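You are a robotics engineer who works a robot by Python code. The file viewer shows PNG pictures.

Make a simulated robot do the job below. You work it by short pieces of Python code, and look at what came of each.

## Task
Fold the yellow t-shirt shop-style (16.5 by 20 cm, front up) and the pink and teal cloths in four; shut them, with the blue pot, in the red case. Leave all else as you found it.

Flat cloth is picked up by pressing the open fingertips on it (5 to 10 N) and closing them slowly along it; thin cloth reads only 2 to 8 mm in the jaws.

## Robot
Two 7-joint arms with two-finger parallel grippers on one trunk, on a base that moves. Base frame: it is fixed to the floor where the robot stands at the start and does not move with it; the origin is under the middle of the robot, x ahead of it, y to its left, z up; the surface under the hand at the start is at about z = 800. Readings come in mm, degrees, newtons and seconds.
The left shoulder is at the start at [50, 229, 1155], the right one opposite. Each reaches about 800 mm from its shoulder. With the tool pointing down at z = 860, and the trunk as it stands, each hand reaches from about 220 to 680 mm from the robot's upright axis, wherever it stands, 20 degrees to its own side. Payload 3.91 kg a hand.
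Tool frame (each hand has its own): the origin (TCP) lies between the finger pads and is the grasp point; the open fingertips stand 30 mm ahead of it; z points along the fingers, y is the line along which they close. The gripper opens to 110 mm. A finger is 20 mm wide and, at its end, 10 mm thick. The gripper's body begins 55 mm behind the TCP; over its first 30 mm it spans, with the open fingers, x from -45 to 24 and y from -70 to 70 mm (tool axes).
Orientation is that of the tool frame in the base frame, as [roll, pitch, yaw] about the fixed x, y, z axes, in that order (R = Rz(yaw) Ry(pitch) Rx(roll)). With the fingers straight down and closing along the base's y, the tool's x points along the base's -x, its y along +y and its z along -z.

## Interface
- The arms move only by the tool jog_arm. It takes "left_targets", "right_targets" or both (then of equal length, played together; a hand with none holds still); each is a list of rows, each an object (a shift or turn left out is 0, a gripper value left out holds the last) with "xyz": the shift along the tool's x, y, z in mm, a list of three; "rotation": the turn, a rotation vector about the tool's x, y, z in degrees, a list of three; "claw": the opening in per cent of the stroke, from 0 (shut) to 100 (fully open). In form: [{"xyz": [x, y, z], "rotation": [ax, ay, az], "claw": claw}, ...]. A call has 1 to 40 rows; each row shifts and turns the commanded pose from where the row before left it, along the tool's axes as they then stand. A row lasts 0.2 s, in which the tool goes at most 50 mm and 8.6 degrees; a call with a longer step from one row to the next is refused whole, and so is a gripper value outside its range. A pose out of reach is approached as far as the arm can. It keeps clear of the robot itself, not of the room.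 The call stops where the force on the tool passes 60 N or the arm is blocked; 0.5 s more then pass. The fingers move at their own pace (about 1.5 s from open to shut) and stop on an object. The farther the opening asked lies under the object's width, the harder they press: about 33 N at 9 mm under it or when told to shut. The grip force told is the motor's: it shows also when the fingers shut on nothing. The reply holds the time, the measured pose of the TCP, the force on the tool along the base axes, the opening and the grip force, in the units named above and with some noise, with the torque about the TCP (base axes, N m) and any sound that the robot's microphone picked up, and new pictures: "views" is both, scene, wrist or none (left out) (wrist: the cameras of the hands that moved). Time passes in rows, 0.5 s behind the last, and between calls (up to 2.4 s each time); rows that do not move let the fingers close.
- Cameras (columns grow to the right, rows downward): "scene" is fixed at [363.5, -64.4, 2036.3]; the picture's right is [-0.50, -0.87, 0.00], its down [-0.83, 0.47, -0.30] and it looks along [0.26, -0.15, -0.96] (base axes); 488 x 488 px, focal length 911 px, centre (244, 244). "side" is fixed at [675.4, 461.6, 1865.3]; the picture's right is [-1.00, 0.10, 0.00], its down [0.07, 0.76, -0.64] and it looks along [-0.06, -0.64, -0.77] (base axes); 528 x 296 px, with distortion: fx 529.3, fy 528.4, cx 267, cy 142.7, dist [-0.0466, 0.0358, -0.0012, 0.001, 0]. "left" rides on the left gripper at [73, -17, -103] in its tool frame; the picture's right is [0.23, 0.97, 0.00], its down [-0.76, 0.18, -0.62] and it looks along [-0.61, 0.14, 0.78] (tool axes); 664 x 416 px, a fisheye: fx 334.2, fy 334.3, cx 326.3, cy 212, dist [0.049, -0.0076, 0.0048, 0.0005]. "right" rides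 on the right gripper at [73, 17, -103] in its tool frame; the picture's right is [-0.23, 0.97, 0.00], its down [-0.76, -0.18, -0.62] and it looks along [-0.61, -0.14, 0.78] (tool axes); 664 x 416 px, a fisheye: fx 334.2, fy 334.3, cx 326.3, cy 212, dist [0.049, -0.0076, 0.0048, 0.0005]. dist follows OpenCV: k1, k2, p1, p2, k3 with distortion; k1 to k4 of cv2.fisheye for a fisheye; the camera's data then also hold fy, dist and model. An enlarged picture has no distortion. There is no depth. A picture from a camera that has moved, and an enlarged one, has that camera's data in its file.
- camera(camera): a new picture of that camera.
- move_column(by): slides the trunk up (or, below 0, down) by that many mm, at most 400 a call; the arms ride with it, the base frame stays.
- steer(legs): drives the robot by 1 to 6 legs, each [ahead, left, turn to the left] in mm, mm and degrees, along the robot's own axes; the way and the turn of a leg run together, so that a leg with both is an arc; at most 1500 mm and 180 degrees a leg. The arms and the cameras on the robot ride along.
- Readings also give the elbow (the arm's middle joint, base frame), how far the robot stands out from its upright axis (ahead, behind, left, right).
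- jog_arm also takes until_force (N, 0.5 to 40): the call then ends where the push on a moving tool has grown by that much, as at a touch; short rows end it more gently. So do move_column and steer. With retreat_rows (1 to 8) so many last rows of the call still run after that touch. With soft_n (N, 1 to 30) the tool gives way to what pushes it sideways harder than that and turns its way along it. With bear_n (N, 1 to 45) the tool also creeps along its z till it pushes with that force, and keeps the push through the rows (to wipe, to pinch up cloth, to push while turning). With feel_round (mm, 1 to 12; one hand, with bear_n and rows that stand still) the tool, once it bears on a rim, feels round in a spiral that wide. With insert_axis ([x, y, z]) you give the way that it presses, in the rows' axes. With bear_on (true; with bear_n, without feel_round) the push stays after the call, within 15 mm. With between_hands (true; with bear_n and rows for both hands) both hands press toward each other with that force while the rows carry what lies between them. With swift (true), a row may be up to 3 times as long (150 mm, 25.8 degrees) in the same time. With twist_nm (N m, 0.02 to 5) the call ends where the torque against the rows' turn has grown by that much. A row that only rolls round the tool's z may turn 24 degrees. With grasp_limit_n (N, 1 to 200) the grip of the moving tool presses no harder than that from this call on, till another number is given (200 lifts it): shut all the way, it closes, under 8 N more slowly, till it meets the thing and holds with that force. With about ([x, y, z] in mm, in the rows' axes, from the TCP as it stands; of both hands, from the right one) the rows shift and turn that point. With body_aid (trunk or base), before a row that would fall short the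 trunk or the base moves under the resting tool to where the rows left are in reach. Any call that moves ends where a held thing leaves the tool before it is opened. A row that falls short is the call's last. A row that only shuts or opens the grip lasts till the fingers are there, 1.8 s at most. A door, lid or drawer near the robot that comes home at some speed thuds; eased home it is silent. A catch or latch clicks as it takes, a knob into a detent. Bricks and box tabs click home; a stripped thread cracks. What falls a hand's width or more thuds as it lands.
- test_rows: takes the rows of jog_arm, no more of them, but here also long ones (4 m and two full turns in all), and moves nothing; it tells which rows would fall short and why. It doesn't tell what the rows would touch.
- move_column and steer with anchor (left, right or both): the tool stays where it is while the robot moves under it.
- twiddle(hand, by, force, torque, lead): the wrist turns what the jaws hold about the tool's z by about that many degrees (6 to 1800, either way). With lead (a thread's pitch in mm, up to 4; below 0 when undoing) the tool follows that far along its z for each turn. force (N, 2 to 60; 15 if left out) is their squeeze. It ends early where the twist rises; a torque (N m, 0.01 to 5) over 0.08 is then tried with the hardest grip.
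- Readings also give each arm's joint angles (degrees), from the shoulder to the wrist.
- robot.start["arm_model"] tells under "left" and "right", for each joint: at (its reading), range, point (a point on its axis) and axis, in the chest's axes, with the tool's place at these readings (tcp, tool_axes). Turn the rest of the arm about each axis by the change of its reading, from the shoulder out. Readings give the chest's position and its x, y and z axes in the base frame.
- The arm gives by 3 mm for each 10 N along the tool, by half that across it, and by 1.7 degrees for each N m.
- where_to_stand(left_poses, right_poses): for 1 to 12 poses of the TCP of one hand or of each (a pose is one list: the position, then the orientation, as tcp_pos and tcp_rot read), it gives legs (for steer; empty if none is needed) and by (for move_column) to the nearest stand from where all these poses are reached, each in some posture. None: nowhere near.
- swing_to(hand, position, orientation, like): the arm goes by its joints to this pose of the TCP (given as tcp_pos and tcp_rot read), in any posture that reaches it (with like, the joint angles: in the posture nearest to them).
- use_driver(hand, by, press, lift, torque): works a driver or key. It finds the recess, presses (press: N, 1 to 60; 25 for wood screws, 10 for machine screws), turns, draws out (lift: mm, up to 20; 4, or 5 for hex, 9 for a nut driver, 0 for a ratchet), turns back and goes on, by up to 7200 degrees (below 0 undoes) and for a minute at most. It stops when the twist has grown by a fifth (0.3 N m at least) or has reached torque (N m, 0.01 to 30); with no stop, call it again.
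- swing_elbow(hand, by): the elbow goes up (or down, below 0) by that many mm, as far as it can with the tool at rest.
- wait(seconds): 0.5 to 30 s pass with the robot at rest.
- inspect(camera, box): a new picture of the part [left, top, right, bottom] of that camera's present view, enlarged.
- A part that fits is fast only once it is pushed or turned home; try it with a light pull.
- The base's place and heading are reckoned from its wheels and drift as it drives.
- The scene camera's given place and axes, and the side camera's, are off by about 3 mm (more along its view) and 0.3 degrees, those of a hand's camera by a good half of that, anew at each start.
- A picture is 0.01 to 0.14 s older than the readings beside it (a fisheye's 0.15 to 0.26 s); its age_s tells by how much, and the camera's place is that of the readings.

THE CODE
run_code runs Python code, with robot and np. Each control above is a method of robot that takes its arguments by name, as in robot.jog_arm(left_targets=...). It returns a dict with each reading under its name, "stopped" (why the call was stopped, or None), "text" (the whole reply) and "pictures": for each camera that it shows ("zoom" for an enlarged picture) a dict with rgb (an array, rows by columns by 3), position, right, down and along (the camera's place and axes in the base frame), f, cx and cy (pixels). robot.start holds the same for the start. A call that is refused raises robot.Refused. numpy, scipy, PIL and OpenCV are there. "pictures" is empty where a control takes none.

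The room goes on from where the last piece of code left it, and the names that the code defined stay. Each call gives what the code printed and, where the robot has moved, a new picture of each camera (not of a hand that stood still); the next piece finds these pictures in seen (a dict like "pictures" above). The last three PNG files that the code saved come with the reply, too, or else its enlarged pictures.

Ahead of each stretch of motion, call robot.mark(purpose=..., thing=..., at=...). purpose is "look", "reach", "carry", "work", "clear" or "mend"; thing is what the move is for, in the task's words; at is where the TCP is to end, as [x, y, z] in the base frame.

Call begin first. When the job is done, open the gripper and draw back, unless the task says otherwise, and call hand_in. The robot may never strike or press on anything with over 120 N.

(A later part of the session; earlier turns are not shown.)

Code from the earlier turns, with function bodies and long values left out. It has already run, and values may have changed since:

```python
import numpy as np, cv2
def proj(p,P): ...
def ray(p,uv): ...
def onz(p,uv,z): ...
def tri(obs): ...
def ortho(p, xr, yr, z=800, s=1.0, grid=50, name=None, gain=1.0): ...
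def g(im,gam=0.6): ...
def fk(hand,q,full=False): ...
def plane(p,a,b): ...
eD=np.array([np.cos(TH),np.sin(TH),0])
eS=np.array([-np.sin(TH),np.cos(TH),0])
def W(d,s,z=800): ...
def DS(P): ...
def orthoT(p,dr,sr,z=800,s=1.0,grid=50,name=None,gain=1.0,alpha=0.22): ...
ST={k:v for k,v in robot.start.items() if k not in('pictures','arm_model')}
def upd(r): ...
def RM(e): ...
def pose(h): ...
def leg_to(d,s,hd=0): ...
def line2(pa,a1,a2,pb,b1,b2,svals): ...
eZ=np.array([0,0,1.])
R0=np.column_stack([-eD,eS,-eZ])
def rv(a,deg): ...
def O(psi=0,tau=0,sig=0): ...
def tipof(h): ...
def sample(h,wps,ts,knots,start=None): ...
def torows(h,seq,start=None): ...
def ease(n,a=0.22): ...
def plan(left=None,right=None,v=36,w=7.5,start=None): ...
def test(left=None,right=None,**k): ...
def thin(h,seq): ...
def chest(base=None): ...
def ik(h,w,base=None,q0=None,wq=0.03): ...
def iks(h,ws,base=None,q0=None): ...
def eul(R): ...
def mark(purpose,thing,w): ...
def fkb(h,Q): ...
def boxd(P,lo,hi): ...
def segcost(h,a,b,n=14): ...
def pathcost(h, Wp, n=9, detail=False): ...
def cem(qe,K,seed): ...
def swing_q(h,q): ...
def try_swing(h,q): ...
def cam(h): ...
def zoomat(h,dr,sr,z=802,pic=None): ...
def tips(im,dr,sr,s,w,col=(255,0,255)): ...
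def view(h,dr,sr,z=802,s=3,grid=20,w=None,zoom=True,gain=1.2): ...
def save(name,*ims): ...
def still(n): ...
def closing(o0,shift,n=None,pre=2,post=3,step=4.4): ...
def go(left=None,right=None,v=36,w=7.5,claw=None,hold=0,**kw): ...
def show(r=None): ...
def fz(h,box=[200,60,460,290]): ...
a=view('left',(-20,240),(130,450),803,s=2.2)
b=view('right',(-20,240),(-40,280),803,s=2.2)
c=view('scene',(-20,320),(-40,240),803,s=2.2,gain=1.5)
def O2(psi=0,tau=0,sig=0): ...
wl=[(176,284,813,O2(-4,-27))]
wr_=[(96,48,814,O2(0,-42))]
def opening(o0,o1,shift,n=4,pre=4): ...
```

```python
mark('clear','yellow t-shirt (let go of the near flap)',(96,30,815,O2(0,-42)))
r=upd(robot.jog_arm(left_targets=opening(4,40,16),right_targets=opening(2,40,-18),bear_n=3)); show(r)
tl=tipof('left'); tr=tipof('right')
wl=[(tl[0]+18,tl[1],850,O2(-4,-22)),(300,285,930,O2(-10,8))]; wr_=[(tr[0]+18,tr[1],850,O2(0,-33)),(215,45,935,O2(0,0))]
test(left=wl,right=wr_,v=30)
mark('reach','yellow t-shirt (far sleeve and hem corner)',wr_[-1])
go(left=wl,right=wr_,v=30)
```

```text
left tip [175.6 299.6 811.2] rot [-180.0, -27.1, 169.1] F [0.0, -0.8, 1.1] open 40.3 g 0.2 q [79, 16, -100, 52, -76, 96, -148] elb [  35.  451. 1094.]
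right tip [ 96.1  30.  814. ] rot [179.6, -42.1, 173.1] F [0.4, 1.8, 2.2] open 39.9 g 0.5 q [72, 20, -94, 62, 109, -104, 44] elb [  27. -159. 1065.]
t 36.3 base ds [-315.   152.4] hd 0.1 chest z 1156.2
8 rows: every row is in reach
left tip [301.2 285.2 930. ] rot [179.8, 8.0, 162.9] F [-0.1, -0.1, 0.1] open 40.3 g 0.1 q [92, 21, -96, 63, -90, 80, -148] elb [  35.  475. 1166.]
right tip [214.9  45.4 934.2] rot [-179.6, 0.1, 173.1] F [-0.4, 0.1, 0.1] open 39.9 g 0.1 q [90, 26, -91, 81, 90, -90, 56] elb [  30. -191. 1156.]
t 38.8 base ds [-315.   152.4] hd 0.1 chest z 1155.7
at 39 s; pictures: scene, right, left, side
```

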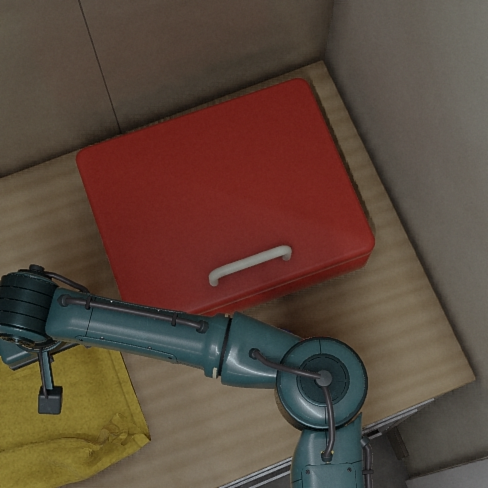

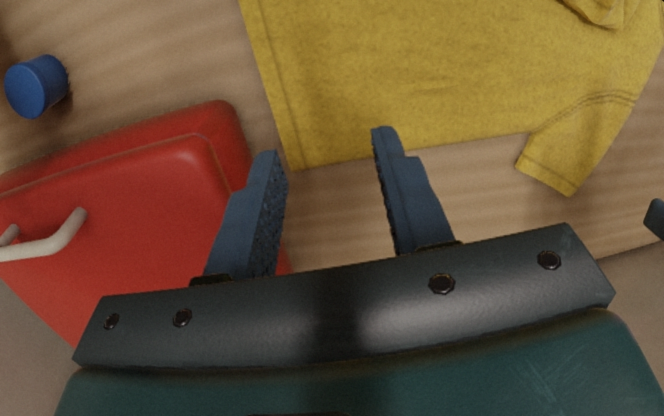

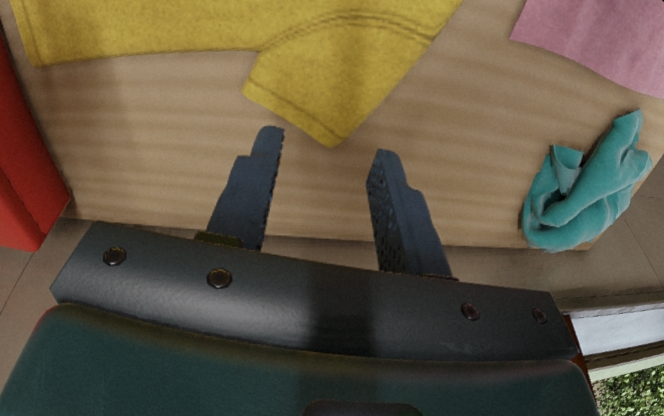

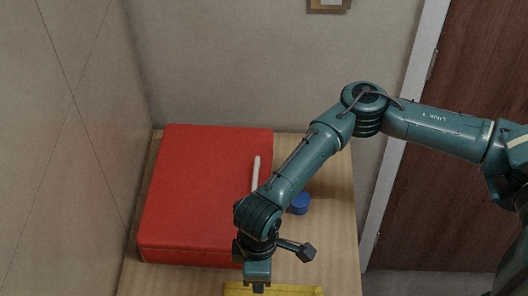

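```python
a=view('left',(20,440),(60,460),802,s=1.7)
b=view('right',(20,440),(-60,340),802,s=1.7)
save('a.png',a,b)
c=view('scene',(20,320),(-40,240),802,s=2.2,gain=1.5)
save('b.png',c)
```

```text
at 39 s; pictures: a.png, b.png
```

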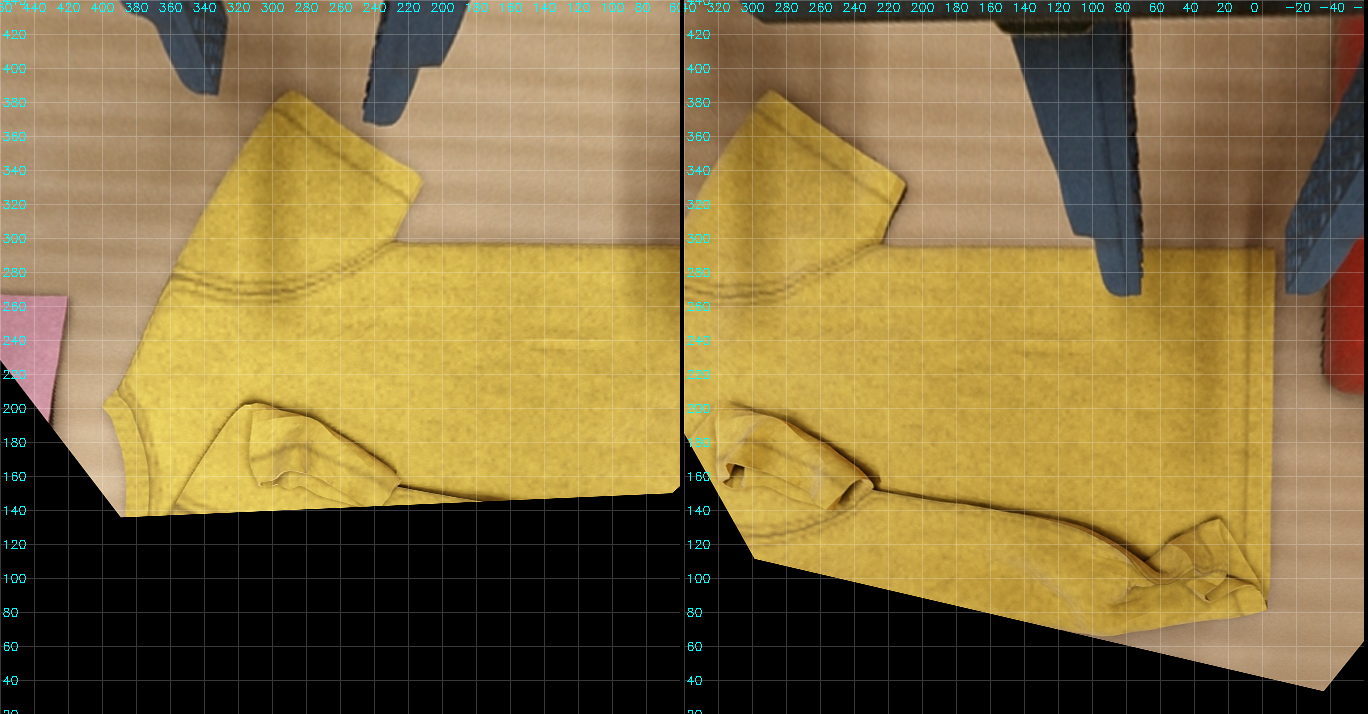

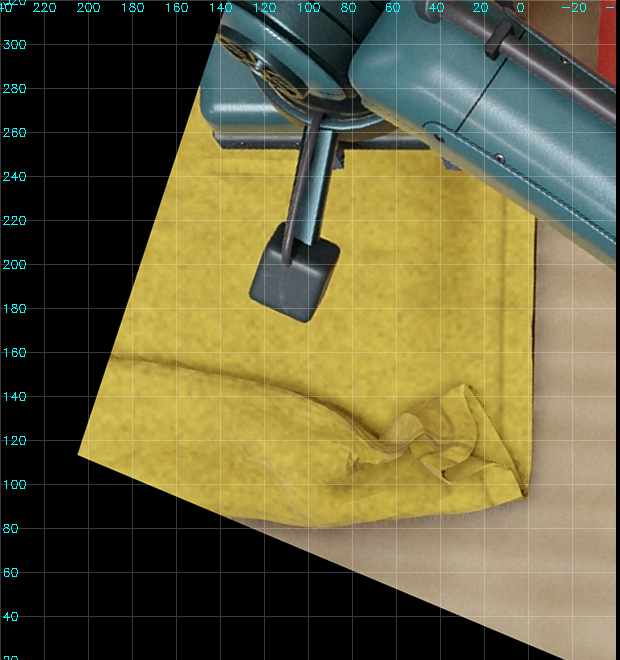

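```python
a=view('scene',(60,160),(-20,110),806,s=5,gain=1.6,grid=10); zs_=view.last
b=view('right',(60,160),(-20,110),806,s=5,gain=1.3,grid=10); zr_=view.last
save('a.png',a,b)
save('b.png',g(zr_['rgb'],.8),g(cv2.resize(zs_['rgb'],(664,664)),.7))
teal2=robot.inspect(camera='left',box=[505,95,664,265])['pictures']['zoom']
save('c.png',g(teal2['rgb'],.8),orthoT(teal2,(270,530),(470,720),812,2.5,20,None,1.2))
```

```text
at 39 s; pictures: a.png, b.png, c.png
```

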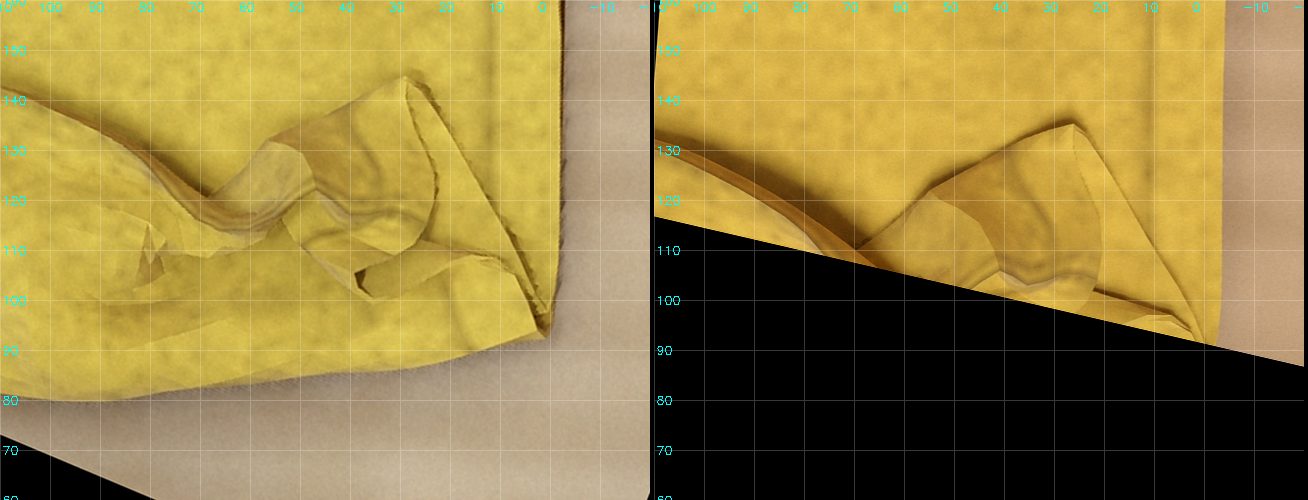

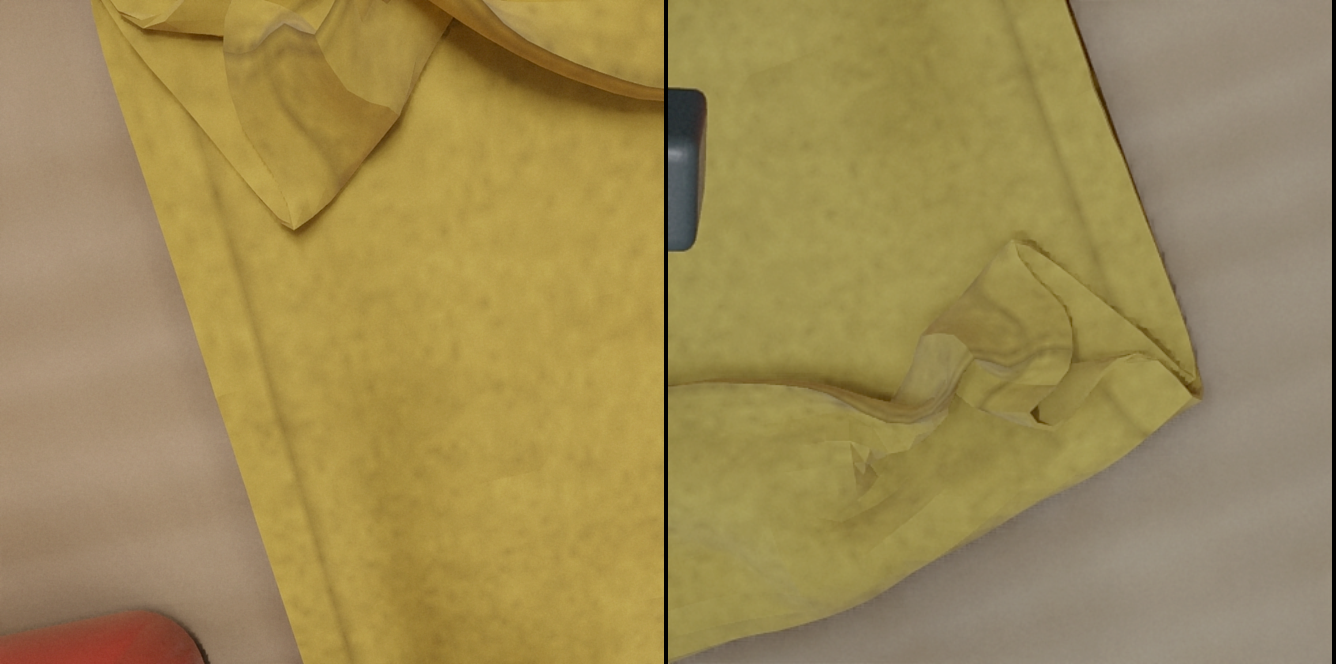

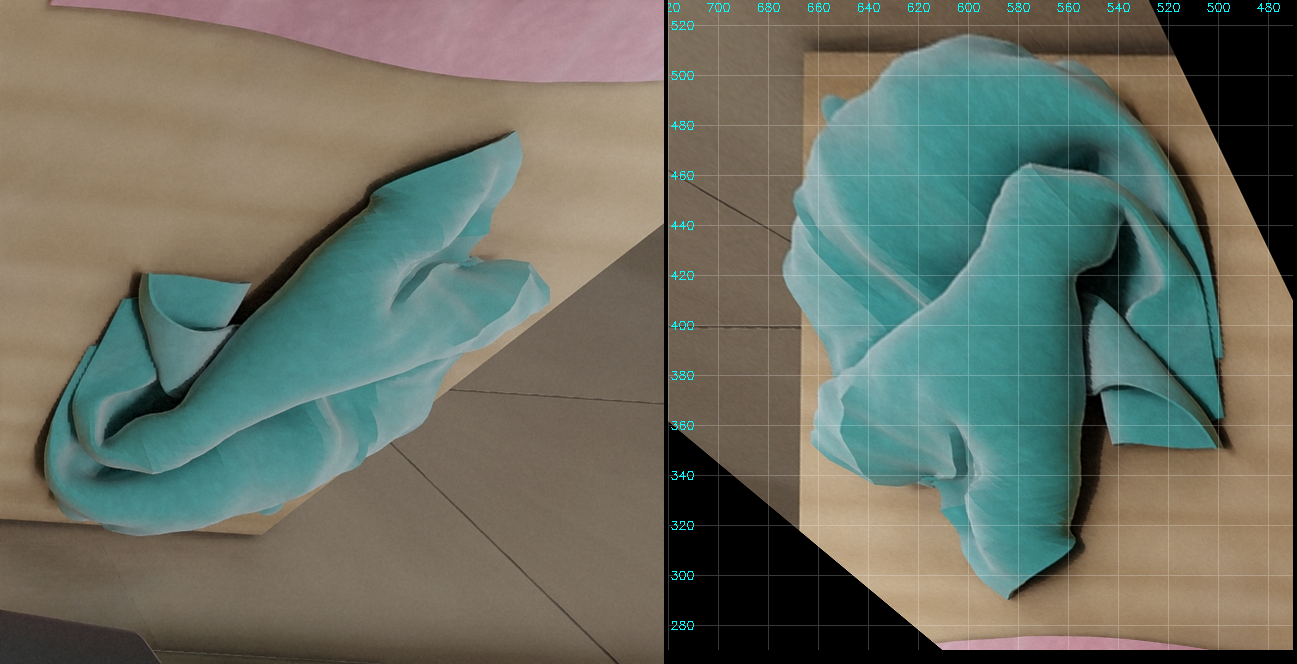

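```python
gl=(366,277,835,O2(-12,19),30); gr=(277,6,835,O2(90),24)
test(left=[gl,(366,277,803,None),(325,277,880,O2(-12,22)),(235,277,912,O2(-8,30)),(155,277,880,O2(-4,38)),(124,277,824,O2(0,42))],
     right=[gr,(277,6,801,None),(258,6,830,O(90,8)),(236,6,842,O(90,22)),(215,6,835,O(90,36)),(203,6,820,O(90,45))])
wl=[(345,281,895,O2(-12,14),30),gl]; wr_=[(262,22,900,O2(72),24),gr]
test(left=wl,right=wr_)
```

```text
28 rows: every row is in reach
15 rows: every row is in reach
at 39 s; pictures: scene, side
```

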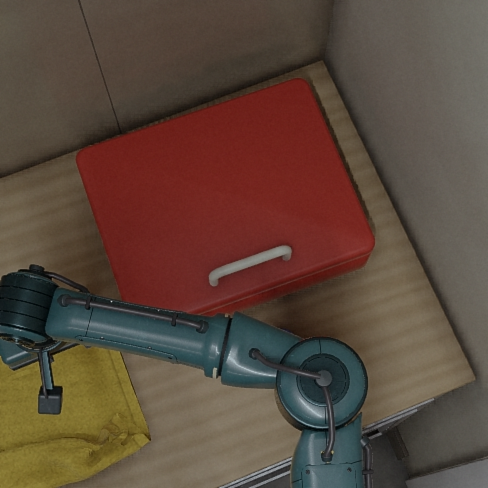

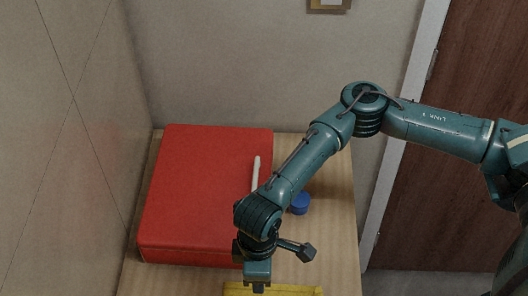

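```python
mark('reach','yellow t-shirt (far sleeve and hem corner)',gr)
go(left=wl,right=wr_,until_force=None) if False else go(left=wl,right=wr_)
a=view('left',(300,420),(210,350),802,s=4.5,grid=10,w=(366,277,803,O2(-12,19),30))
b=view('right',(220,340),(-50,90),803,s=4.5,grid=10,w=(277,6,803,O2(90),24))
save('a.png',a,b)
```

```text
left tip [365.4 276.4 834.8] rot [-179.7, 18.7, 160.9] F [-0.3, -0.3, 0.2] open 30.4 g 0.0 q [81, 13, -97, 46, -97, 60, -156] elb [  40.  436. 1108.]
right tip [276.2   5.6 834.3] rot [179.9, 0.4, -97.2] F [-0.1, 0.3, 0.2] open 23.8 g 0.1 q [81, 21, -93, 59, 86, -80, -51] elb [  34. -166. 1107.]
t 42.3 base ds [-315.   152.4] hd 0.1 chest z 1156.6
at 42 s; pictures: scene, right, left, side, a.png
```

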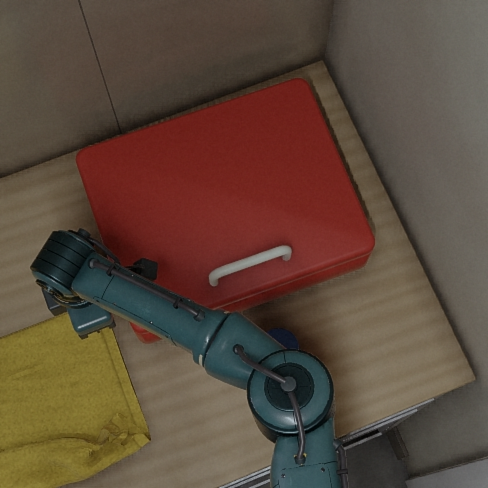

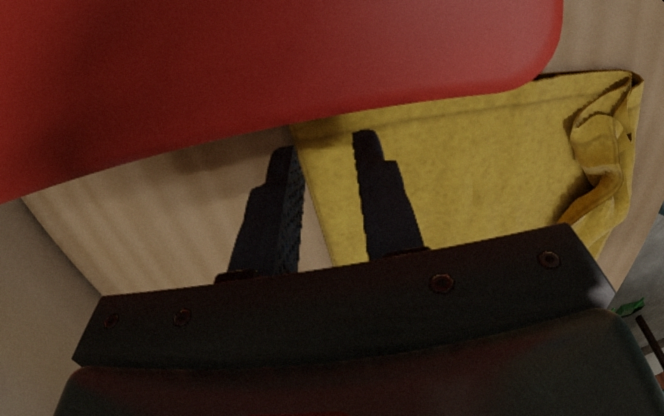

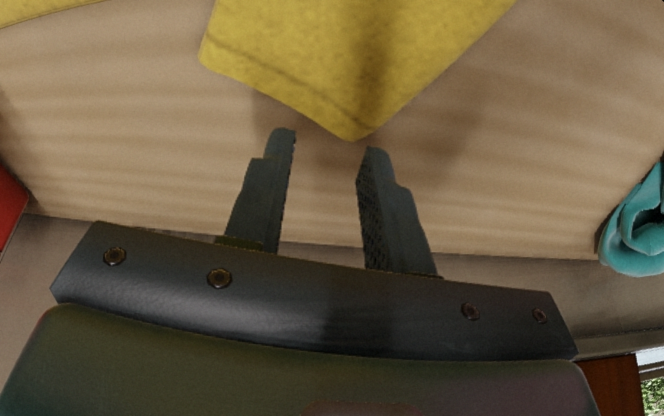

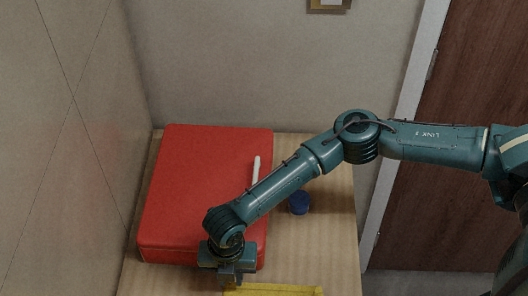

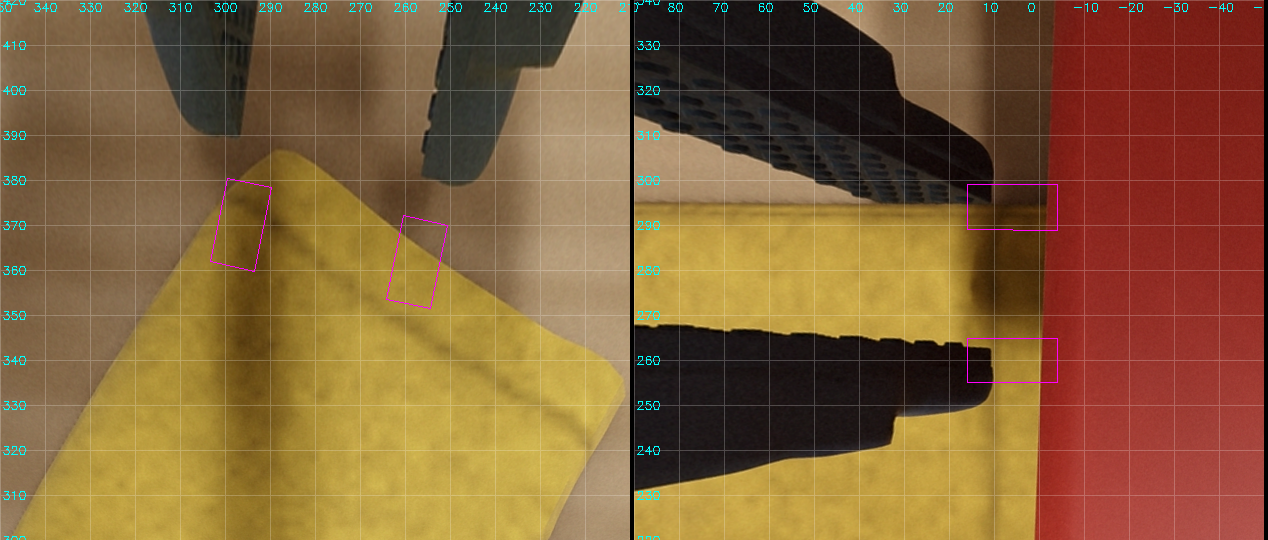

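```python
def closing(o0,shift,n=4,pre=6,post=2):
    rows=still(pre)
    for i in range(n):
        rows.append({'xyz':[0,float(shift/n*0.8),0],'claw':float((o0+(9.5-o0)*(i+1)/n)/1.1)})
    rows.append({'xyz':[0,float(shift*0.2),0],'claw':0.})
    return rows+still(post)
mark('work','yellow t-shirt (pinch up the far side)',(277,6,802,O2(90)))
go(left=[(366,281,811,None)],right=[(277.5,6,808,None)],v=14)
r=upd(robot.jog_arm(left_targets=closing(30,0,3),right_targets=closing(24,10,3),bear_n=6)); show(r)
save('a.png',fz('left'),g(fz('right'),.7))
```

```text
left tip [366.2 280.9 811. ] rot [-179.7, 18.6, 160.9] F [0.1, -0.3, 0.3] open 30.4 g 0.1 q [79, 12, -98, 43, -97, 58, -158] elb [  39.  430. 1095.]
right tip [277.6   6.4 808.4] rot [179.9, 0.4, -97.3] F [0.0, 0.1, 0.0] open 23.8 g 0.0 q [78, 20, -93, 56, 85, -78, -52] elb [  34. -158. 1094.]
t 43.7 base ds [-315.   152.4] hd 0.1 chest z 1156.6
left tip [370.2 279.7 802.5] rot [-179.8, 19.1, 161.1] F [0.7, 0.3, 6.2] open 3.3 g 14.8 q [78, 10, -97, 40, -97, 57, -160] elb [  39.  421. 1089.]
right tip [268.7   7.  803.2] rot [180.0, 0.3, -96.9] F [1.3, 0.0, 4.9] open 1.3 g 1.0 q [77, 21, -93, 59, 84, -77, -51] elb [  31. -164. 1091.]
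t 46.4 base ds [-315.   152.4] hd 0.1 chest z 1156.4
at 46 s; pictures: scene, right, left, side, a.png
```

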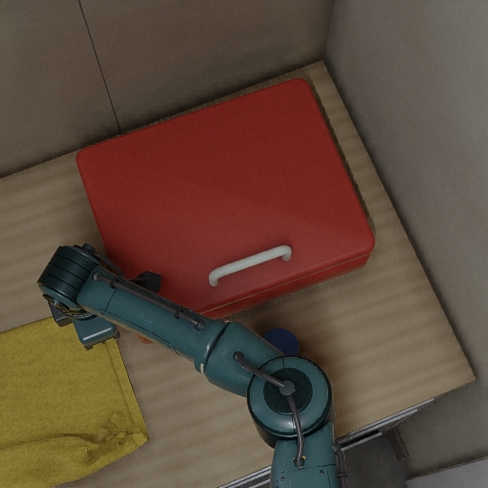

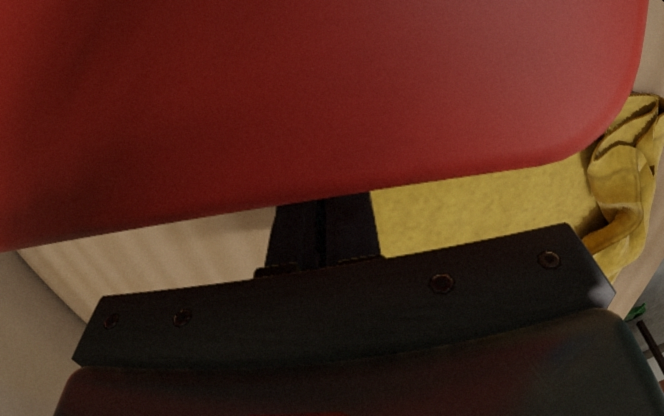

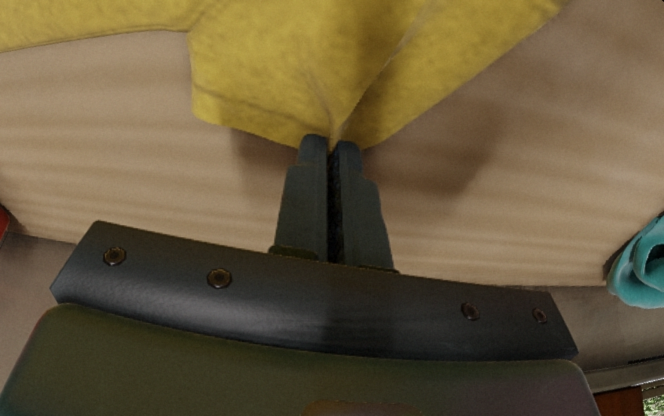

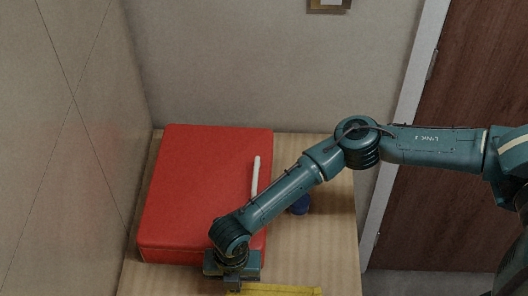

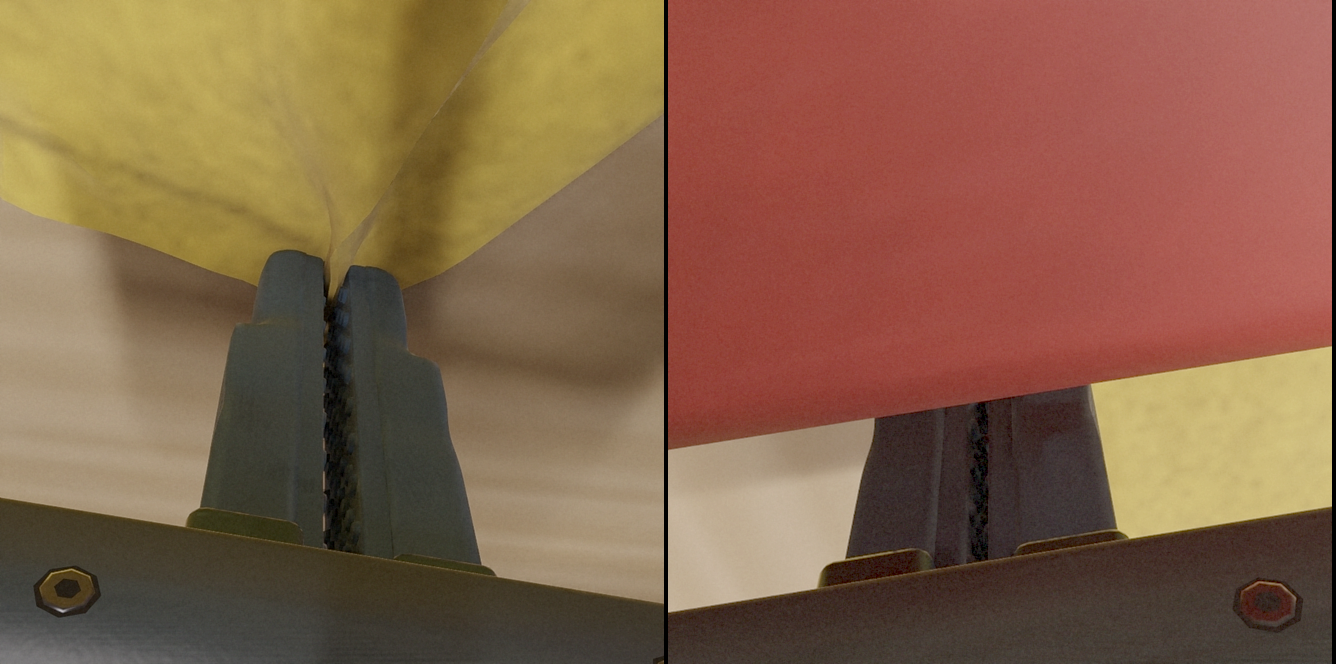

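```python
r=robot.inspect(camera='side',box=[195,250,285,296]); print(r['text'])
z1=r['pictures']['zoom']
z2=robot.inspect(camera='scene',box=[60,290,150,380])['pictures']['zoom']
save('a.png',g(cv2.resize(z1['rgb'],(1056,592)),.8),g(z2['rgb'],.7))
```

```text
5.83 times; it has an f, cx and cy of its own
at 46 s; pictures: a.png
```

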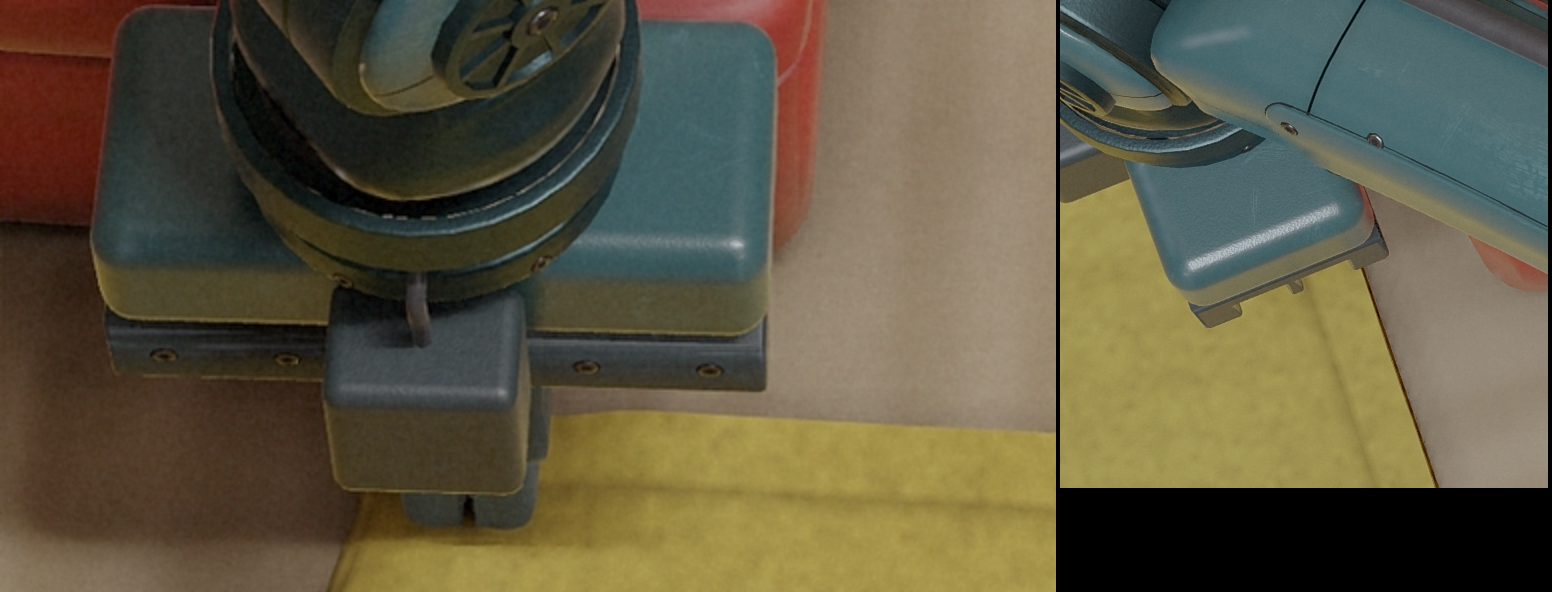

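```python
mark('mend','yellow t-shirt (pinch the far hem corner again)',(252,16,802,O2(72)))
a=plan(right=[(268.5,8,813,O2(83),8),(268,11,811,O2(72),38)],v=10,w=6)
r=upd(robot.jog_arm(right_targets=a['right_targets']+still(1))); show(r)
r=upd(robot.jog_arm(right_targets=still(7),bear_n=9)); show(r)
z1=robot.inspect(camera='side',box=[195,250,285,296])['pictures']['zoom']
save('a.png',g(cv2.resize(z1['rgb'],(1056,592)),.8))
```

```text
left tip [370.2 279.7 802.4] rot [-179.8, 19.0, 161.1] F [0.3, 0.1, 6.2] open 3.3 g 14.7 q [78, 10, -97, 40, -97, 57, -160] elb [  39.  421. 1089.]
right tip [266.8  10.3 808.4] rot [-179.9, -0.1, -115.0] F [-0.1, 0.1, 0.1] open 38.0 g 0.0 q [77, 21, -92, 60, 83, -78, -32] elb [  31. -165. 1090.]
t 47.6 base ds [-315.   152.4] hd 0.1 chest z 1156.4
left tip [369.8 279.7 802.6] rot [-179.8, 19.1, 161.1] F [0.9, 0.0, 5.5] open 3.3 g 15.0 q [78, 10, -97, 40, -97, 57, -160] elb [  39.  421. 1089.]
right tip [267.2  10.3 803.1] rot [-179.8, -0.1, -114.9] F [-1.3, -0.9, 9.0] open 37.6 g 0.0 q [77, 20, -92, 59, 82, -78, -32] elb [  31. -162. 1087.]
t 49.1 base ds [-315.   152.4] hd 0.1 chest z 1156.4
at 49 s; pictures: scene, right, side, a.png
```

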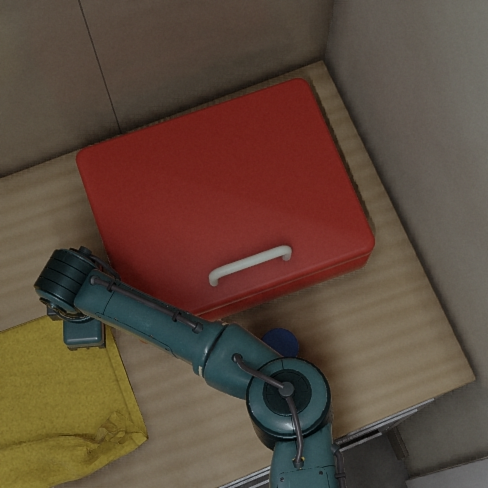

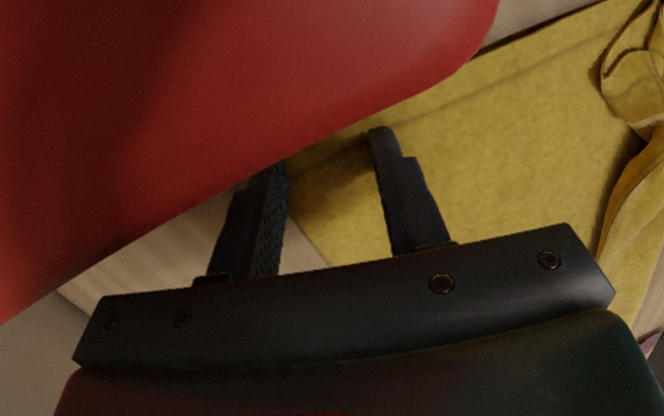

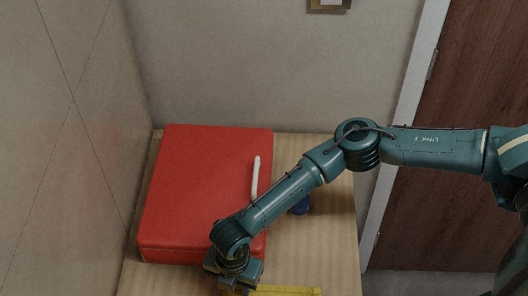

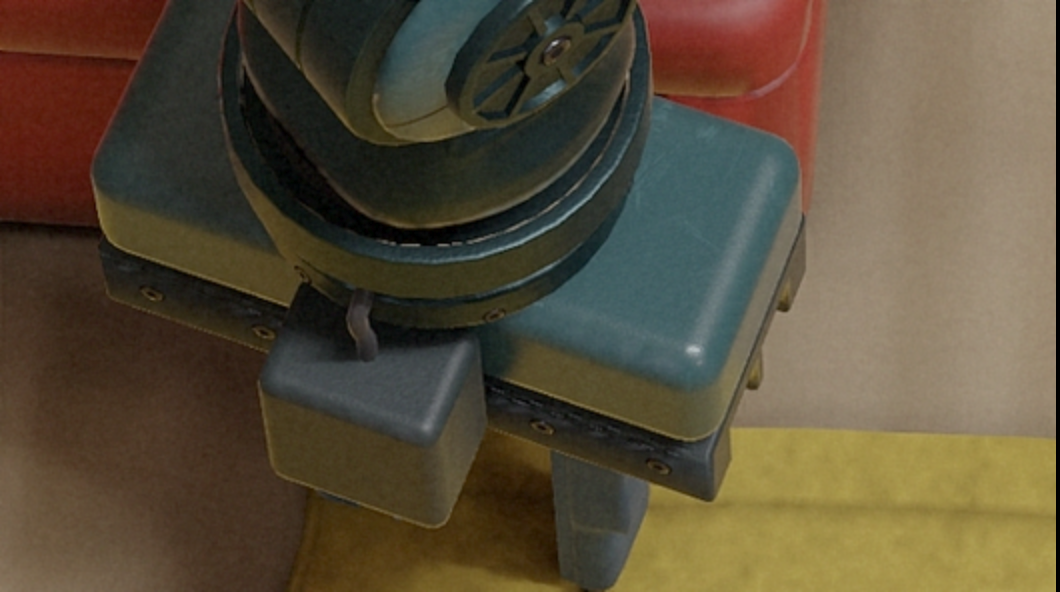

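```python
print(ST['right_wrist_torque'], pose('right')[1].T@np.array(ST['right_wrist_torque']))
rows=still(1)+[{'xyz':[0,2.0,0],'claw':(38-4.5*(i+1))/1.1} for i in range(4)]
r=upd(robot.jog_arm(right_targets=rows,bear_n=9)); show(r)
print(pose('right')[1].T@np.array(ST['right_wrist_torque']))
z1=robot.inspect(camera='side',box=[195,250,285,296])['pictures']['zoom']
save('a.png',g(cv2.resize(z1['rgb'],(1056,592)),.8)); save('b.png',g(fz('right'),.7))
```

```text
[-0.04, 0.04, 0.01] [-0.01942285  0.05308784 -0.01021929]
left tip [370.1 279.8 802.5] rot [-179.7, 19.0, 161.0] F [-0.6, -0.1, 5.5] open 3.3 g 14.8 q [78, 10, -97, 39, -97, 57, -160] elb [  39.  420. 1089.]
right tip [261.3  13.1 803. ] rot [-179.7, -0.1, -115.0] F [2.4, -0.9, 9.4] open 20.1 g 0.5 q [77, 21, -92, 62, 82, -78, -30] elb [  30. -167. 1087.]
t 50.6 base ds [-315.   152.4] hd 0.1 chest z 1156.5
[ 0.06223748  0.0150694  -0.00997043]
at 51 s; pictures: scene, right, side, a.png, b.png
```

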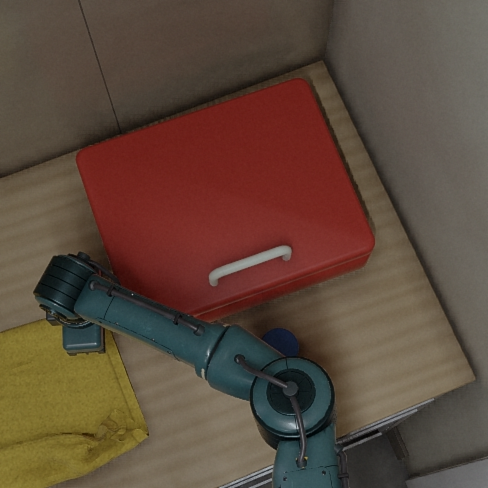

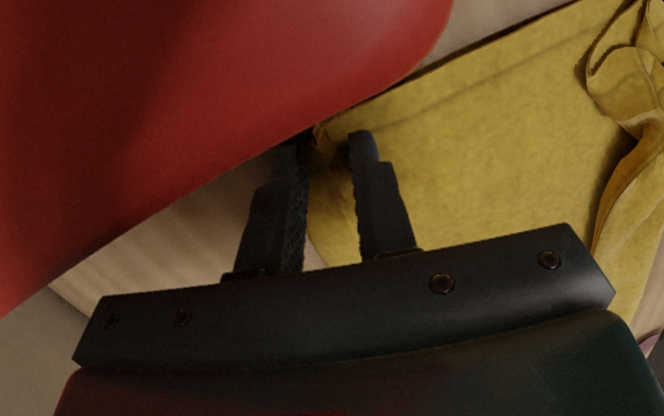

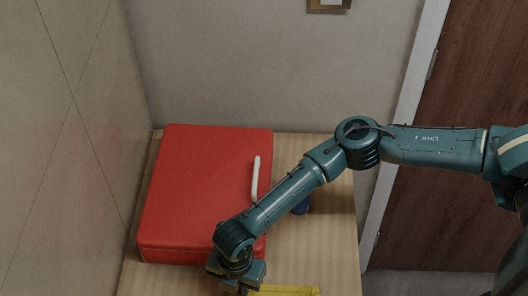

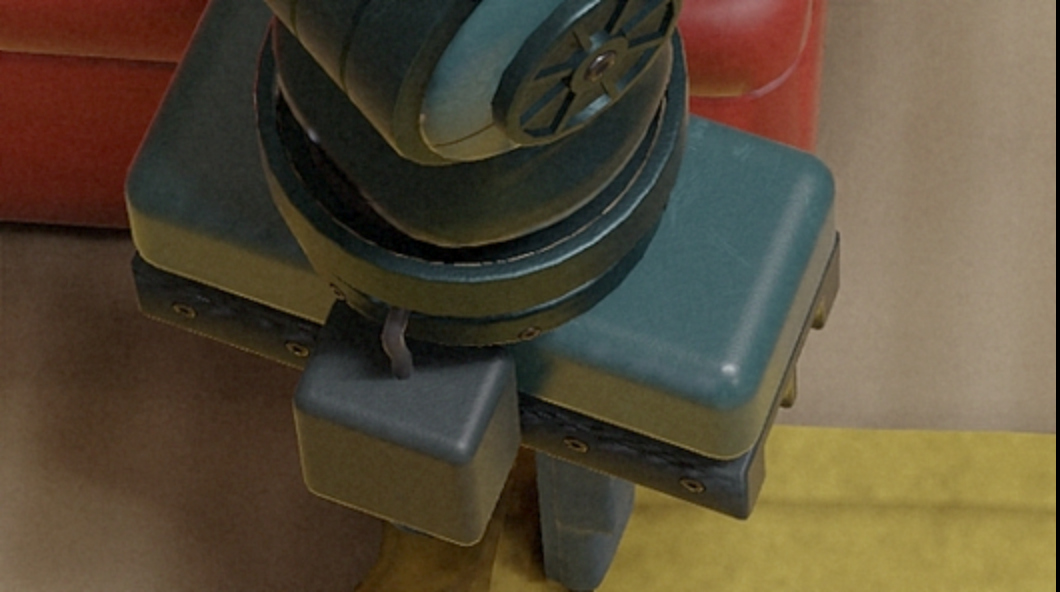

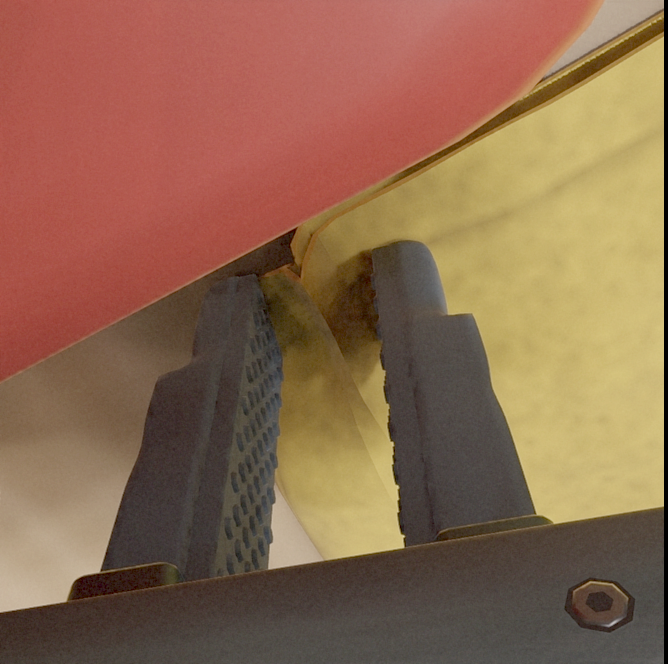

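```python
rows=[{'xyz':[0,2.2,0],'claw':15.5/1.1},{'xyz':[0,2.2,0],'claw':11/1.1},{'claw':0}]+still(1)
r=upd(robot.jog_arm(right_targets=rows,bear_n=8)); show(r)
Rr=pose('right')[1]; Rl=pose('left')[1]; tr=tipof('right')
def tilt(R,t): return rv(eS,-t)@R
wl=[(345,280,862,O2(-12,21)),(255,280,915,O2(-8,28)),(175,281,888,O2(-3,37)),(132,282,836,O2(0,42))]
wr_=[(252,14,816,tilt(Rr,6)),(241,13,828,tilt(Rr,19)),(227,11,831,tilt(Rr,32)),(215,10,828,tilt(Rr,42))]
test(left=wl,right=wr_,v=20)
mark('work','yellow t-shirt (fold the far side over)',wr_[-1])
go(left=wl,right=wr_,v=20)
```

```text
left tip [370.1 279.8 802.4] rot [-179.7, 19.0, 161.0] F [-0.7, 0.0, 5.7] open 3.3 g 14.8 q [78, 10, -97, 39, -97, 57, -160] elb [  39.  420. 1089.]
right tip [256.4  14.5 803.2] rot [-179.8, 0.1, -115.2] F [1.4, 0.2, 7.8] open 4.0 g 33.5 q [76, 22, -92, 64, 82, -78, -29] elb [  28. -171. 1087.]
t 52.2 base ds [-315.   152.4] hd 0.1 chest z 1156.4
21 rows: every row is in reach
left tip [132.4 282.8 831.9] rot [179.6, 42.0, 172.8] F [0.0, -0.2, 0.0] open 3.0 g 14.9 q [76, 40, -111, 126, -160, 80, -77] elb [ -20.  567. 1091.]
right tip [214.3  10.4 822.7] rot [-139.4, 11.7, -110.4] F [-0.3, 0.6, 0.0] open 4.0 g 33.2 q [71, 41, -101, 111, 24, -69, 17] elb [ -25. -262. 1074.]
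t 56.8 base ds [-315.   152.4] hd 0.1 chest z 1156.8
at 57 s; pictures: scene, right, left, side
```

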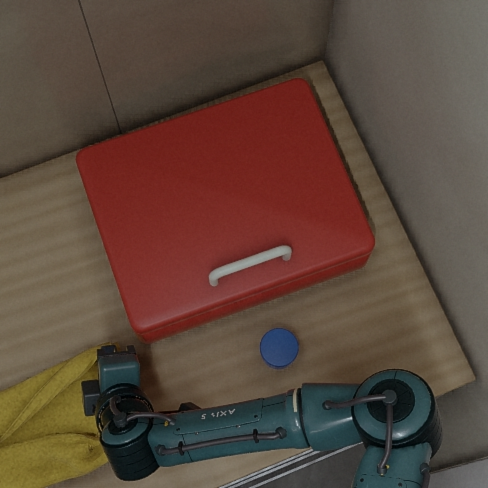

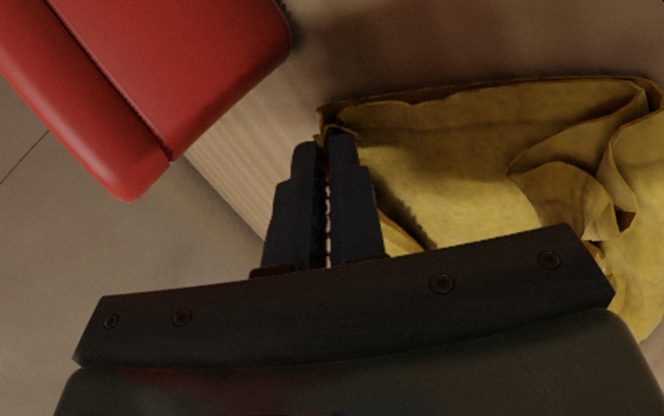

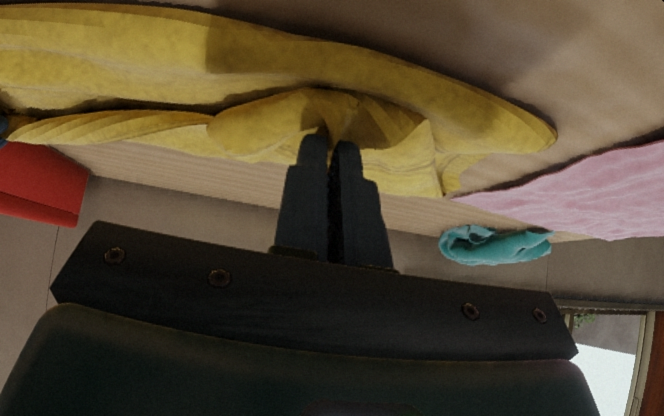

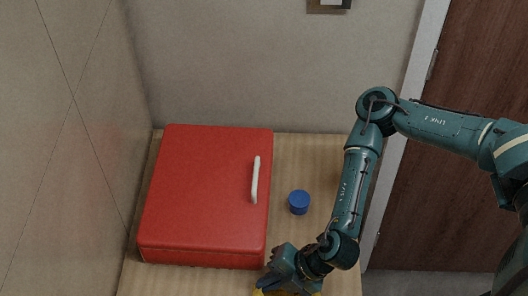

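```python
a=view('left',(40,300),(130,430),803,s=2.2)
b=view('right',(40,300),(-40,260),803,s=2.2)
save('a.png',a,b)
c=view('scene',(40,320),(-40,220),803,s=2.2,gain=1.5)
save('b.png',c,fz('right',[130,0,530,330]))
```

```text
at 57 s; pictures: a.png, b.png
```

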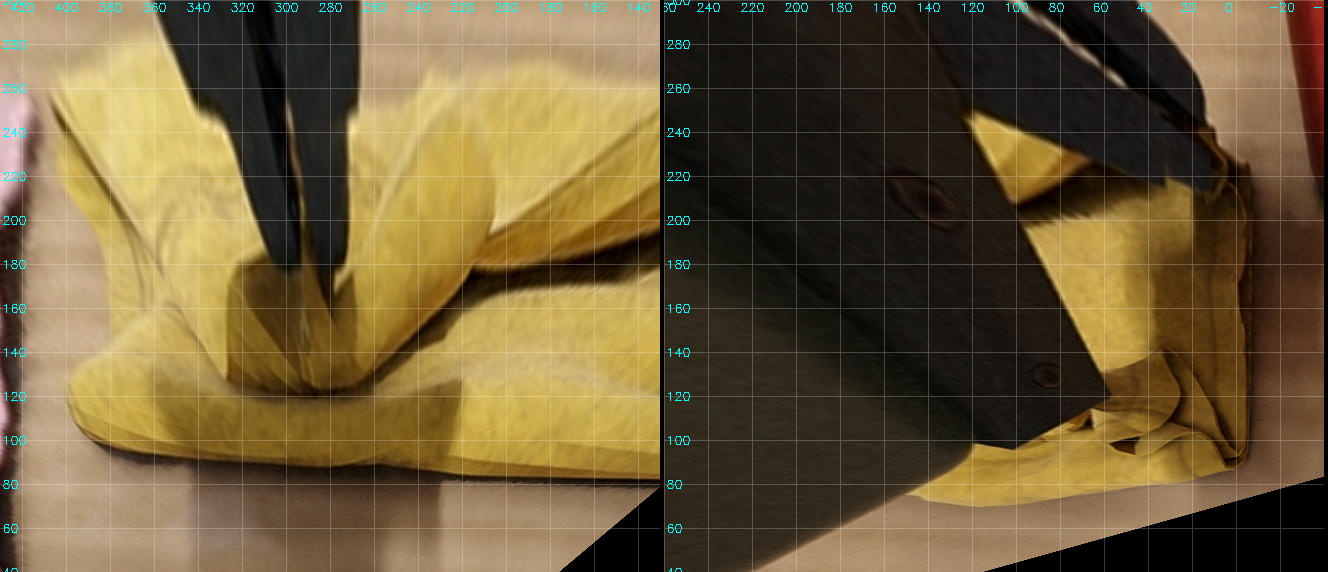

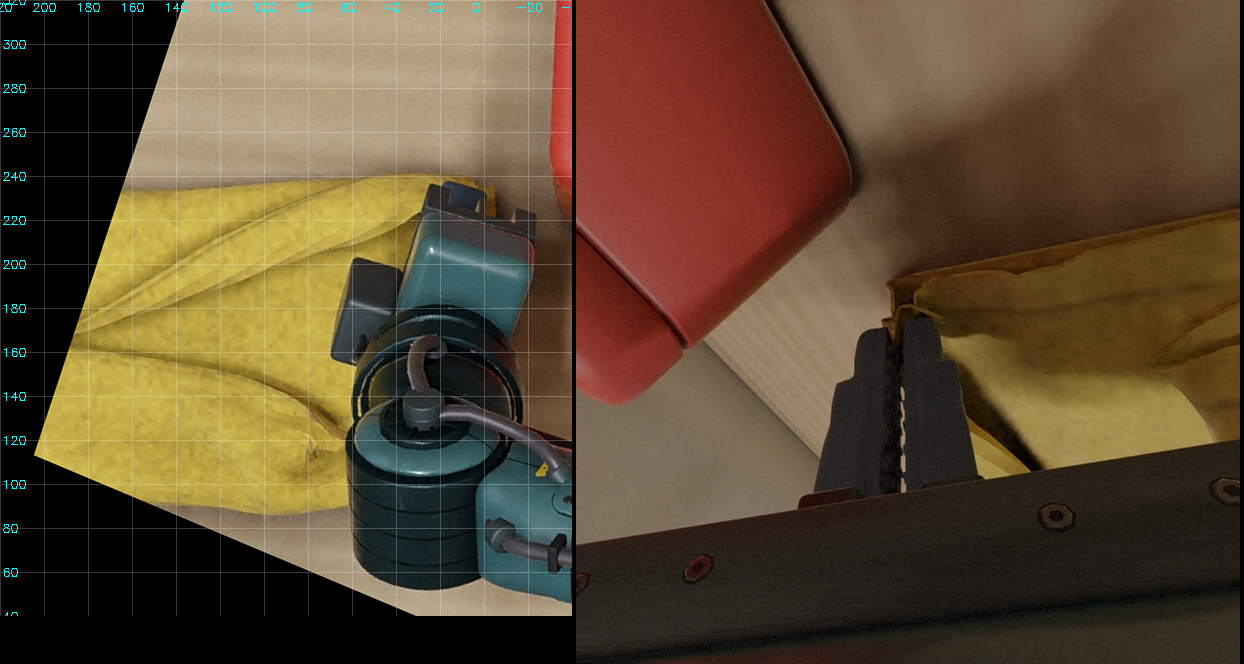

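```python
Rr2=pose('right')[1]
wl=[(195,281,884,O2(0,38)),(283,280,893,O2(-4,32)),(238,280,886,O2(-2,38)),(178,280,834,O2(0,42))]
wr_=[(230,11,826,Rr2),(249,12,819,Rr2),(241,12,822,Rr2),(232,11,822,Rr2)]
test(left=wl,right=wr_,v=20)
mark('mend','yellow t-shirt (set the far fold to 165 mm)',wr_[-1])
go(left=wl,right=wr_,v=20)
c=view('scene',(40,320),(-40,220),803,s=2.2,gain=1.5)
save('b.png',c,fz('left',[130,0,530,330]))
```

```text
19 rows: every row is in reach
left tip [176.8 279.5 834.1] rot [180.0, 41.7, 173.0] F [-0.1, -0.1, 0.2] open 3.0 g 14.8 q [78, 38, -109, 118, -155, 74, -82] elb [ -13.  560. 1097.]
right tip [231.7  10.8 822.5] rot [-139.4, 11.7, -110.4] F [-0.4, 0.0, 0.0] open 4.0 g 33.0 q [71, 40, -99, 108, 25, -67, 15] elb [ -21. -257. 1073.]
t 61.0 base ds [-315.   152.4] hd 0.1 chest z 1156.5
at 61 s; pictures: scene, right, left, side, b.png
```

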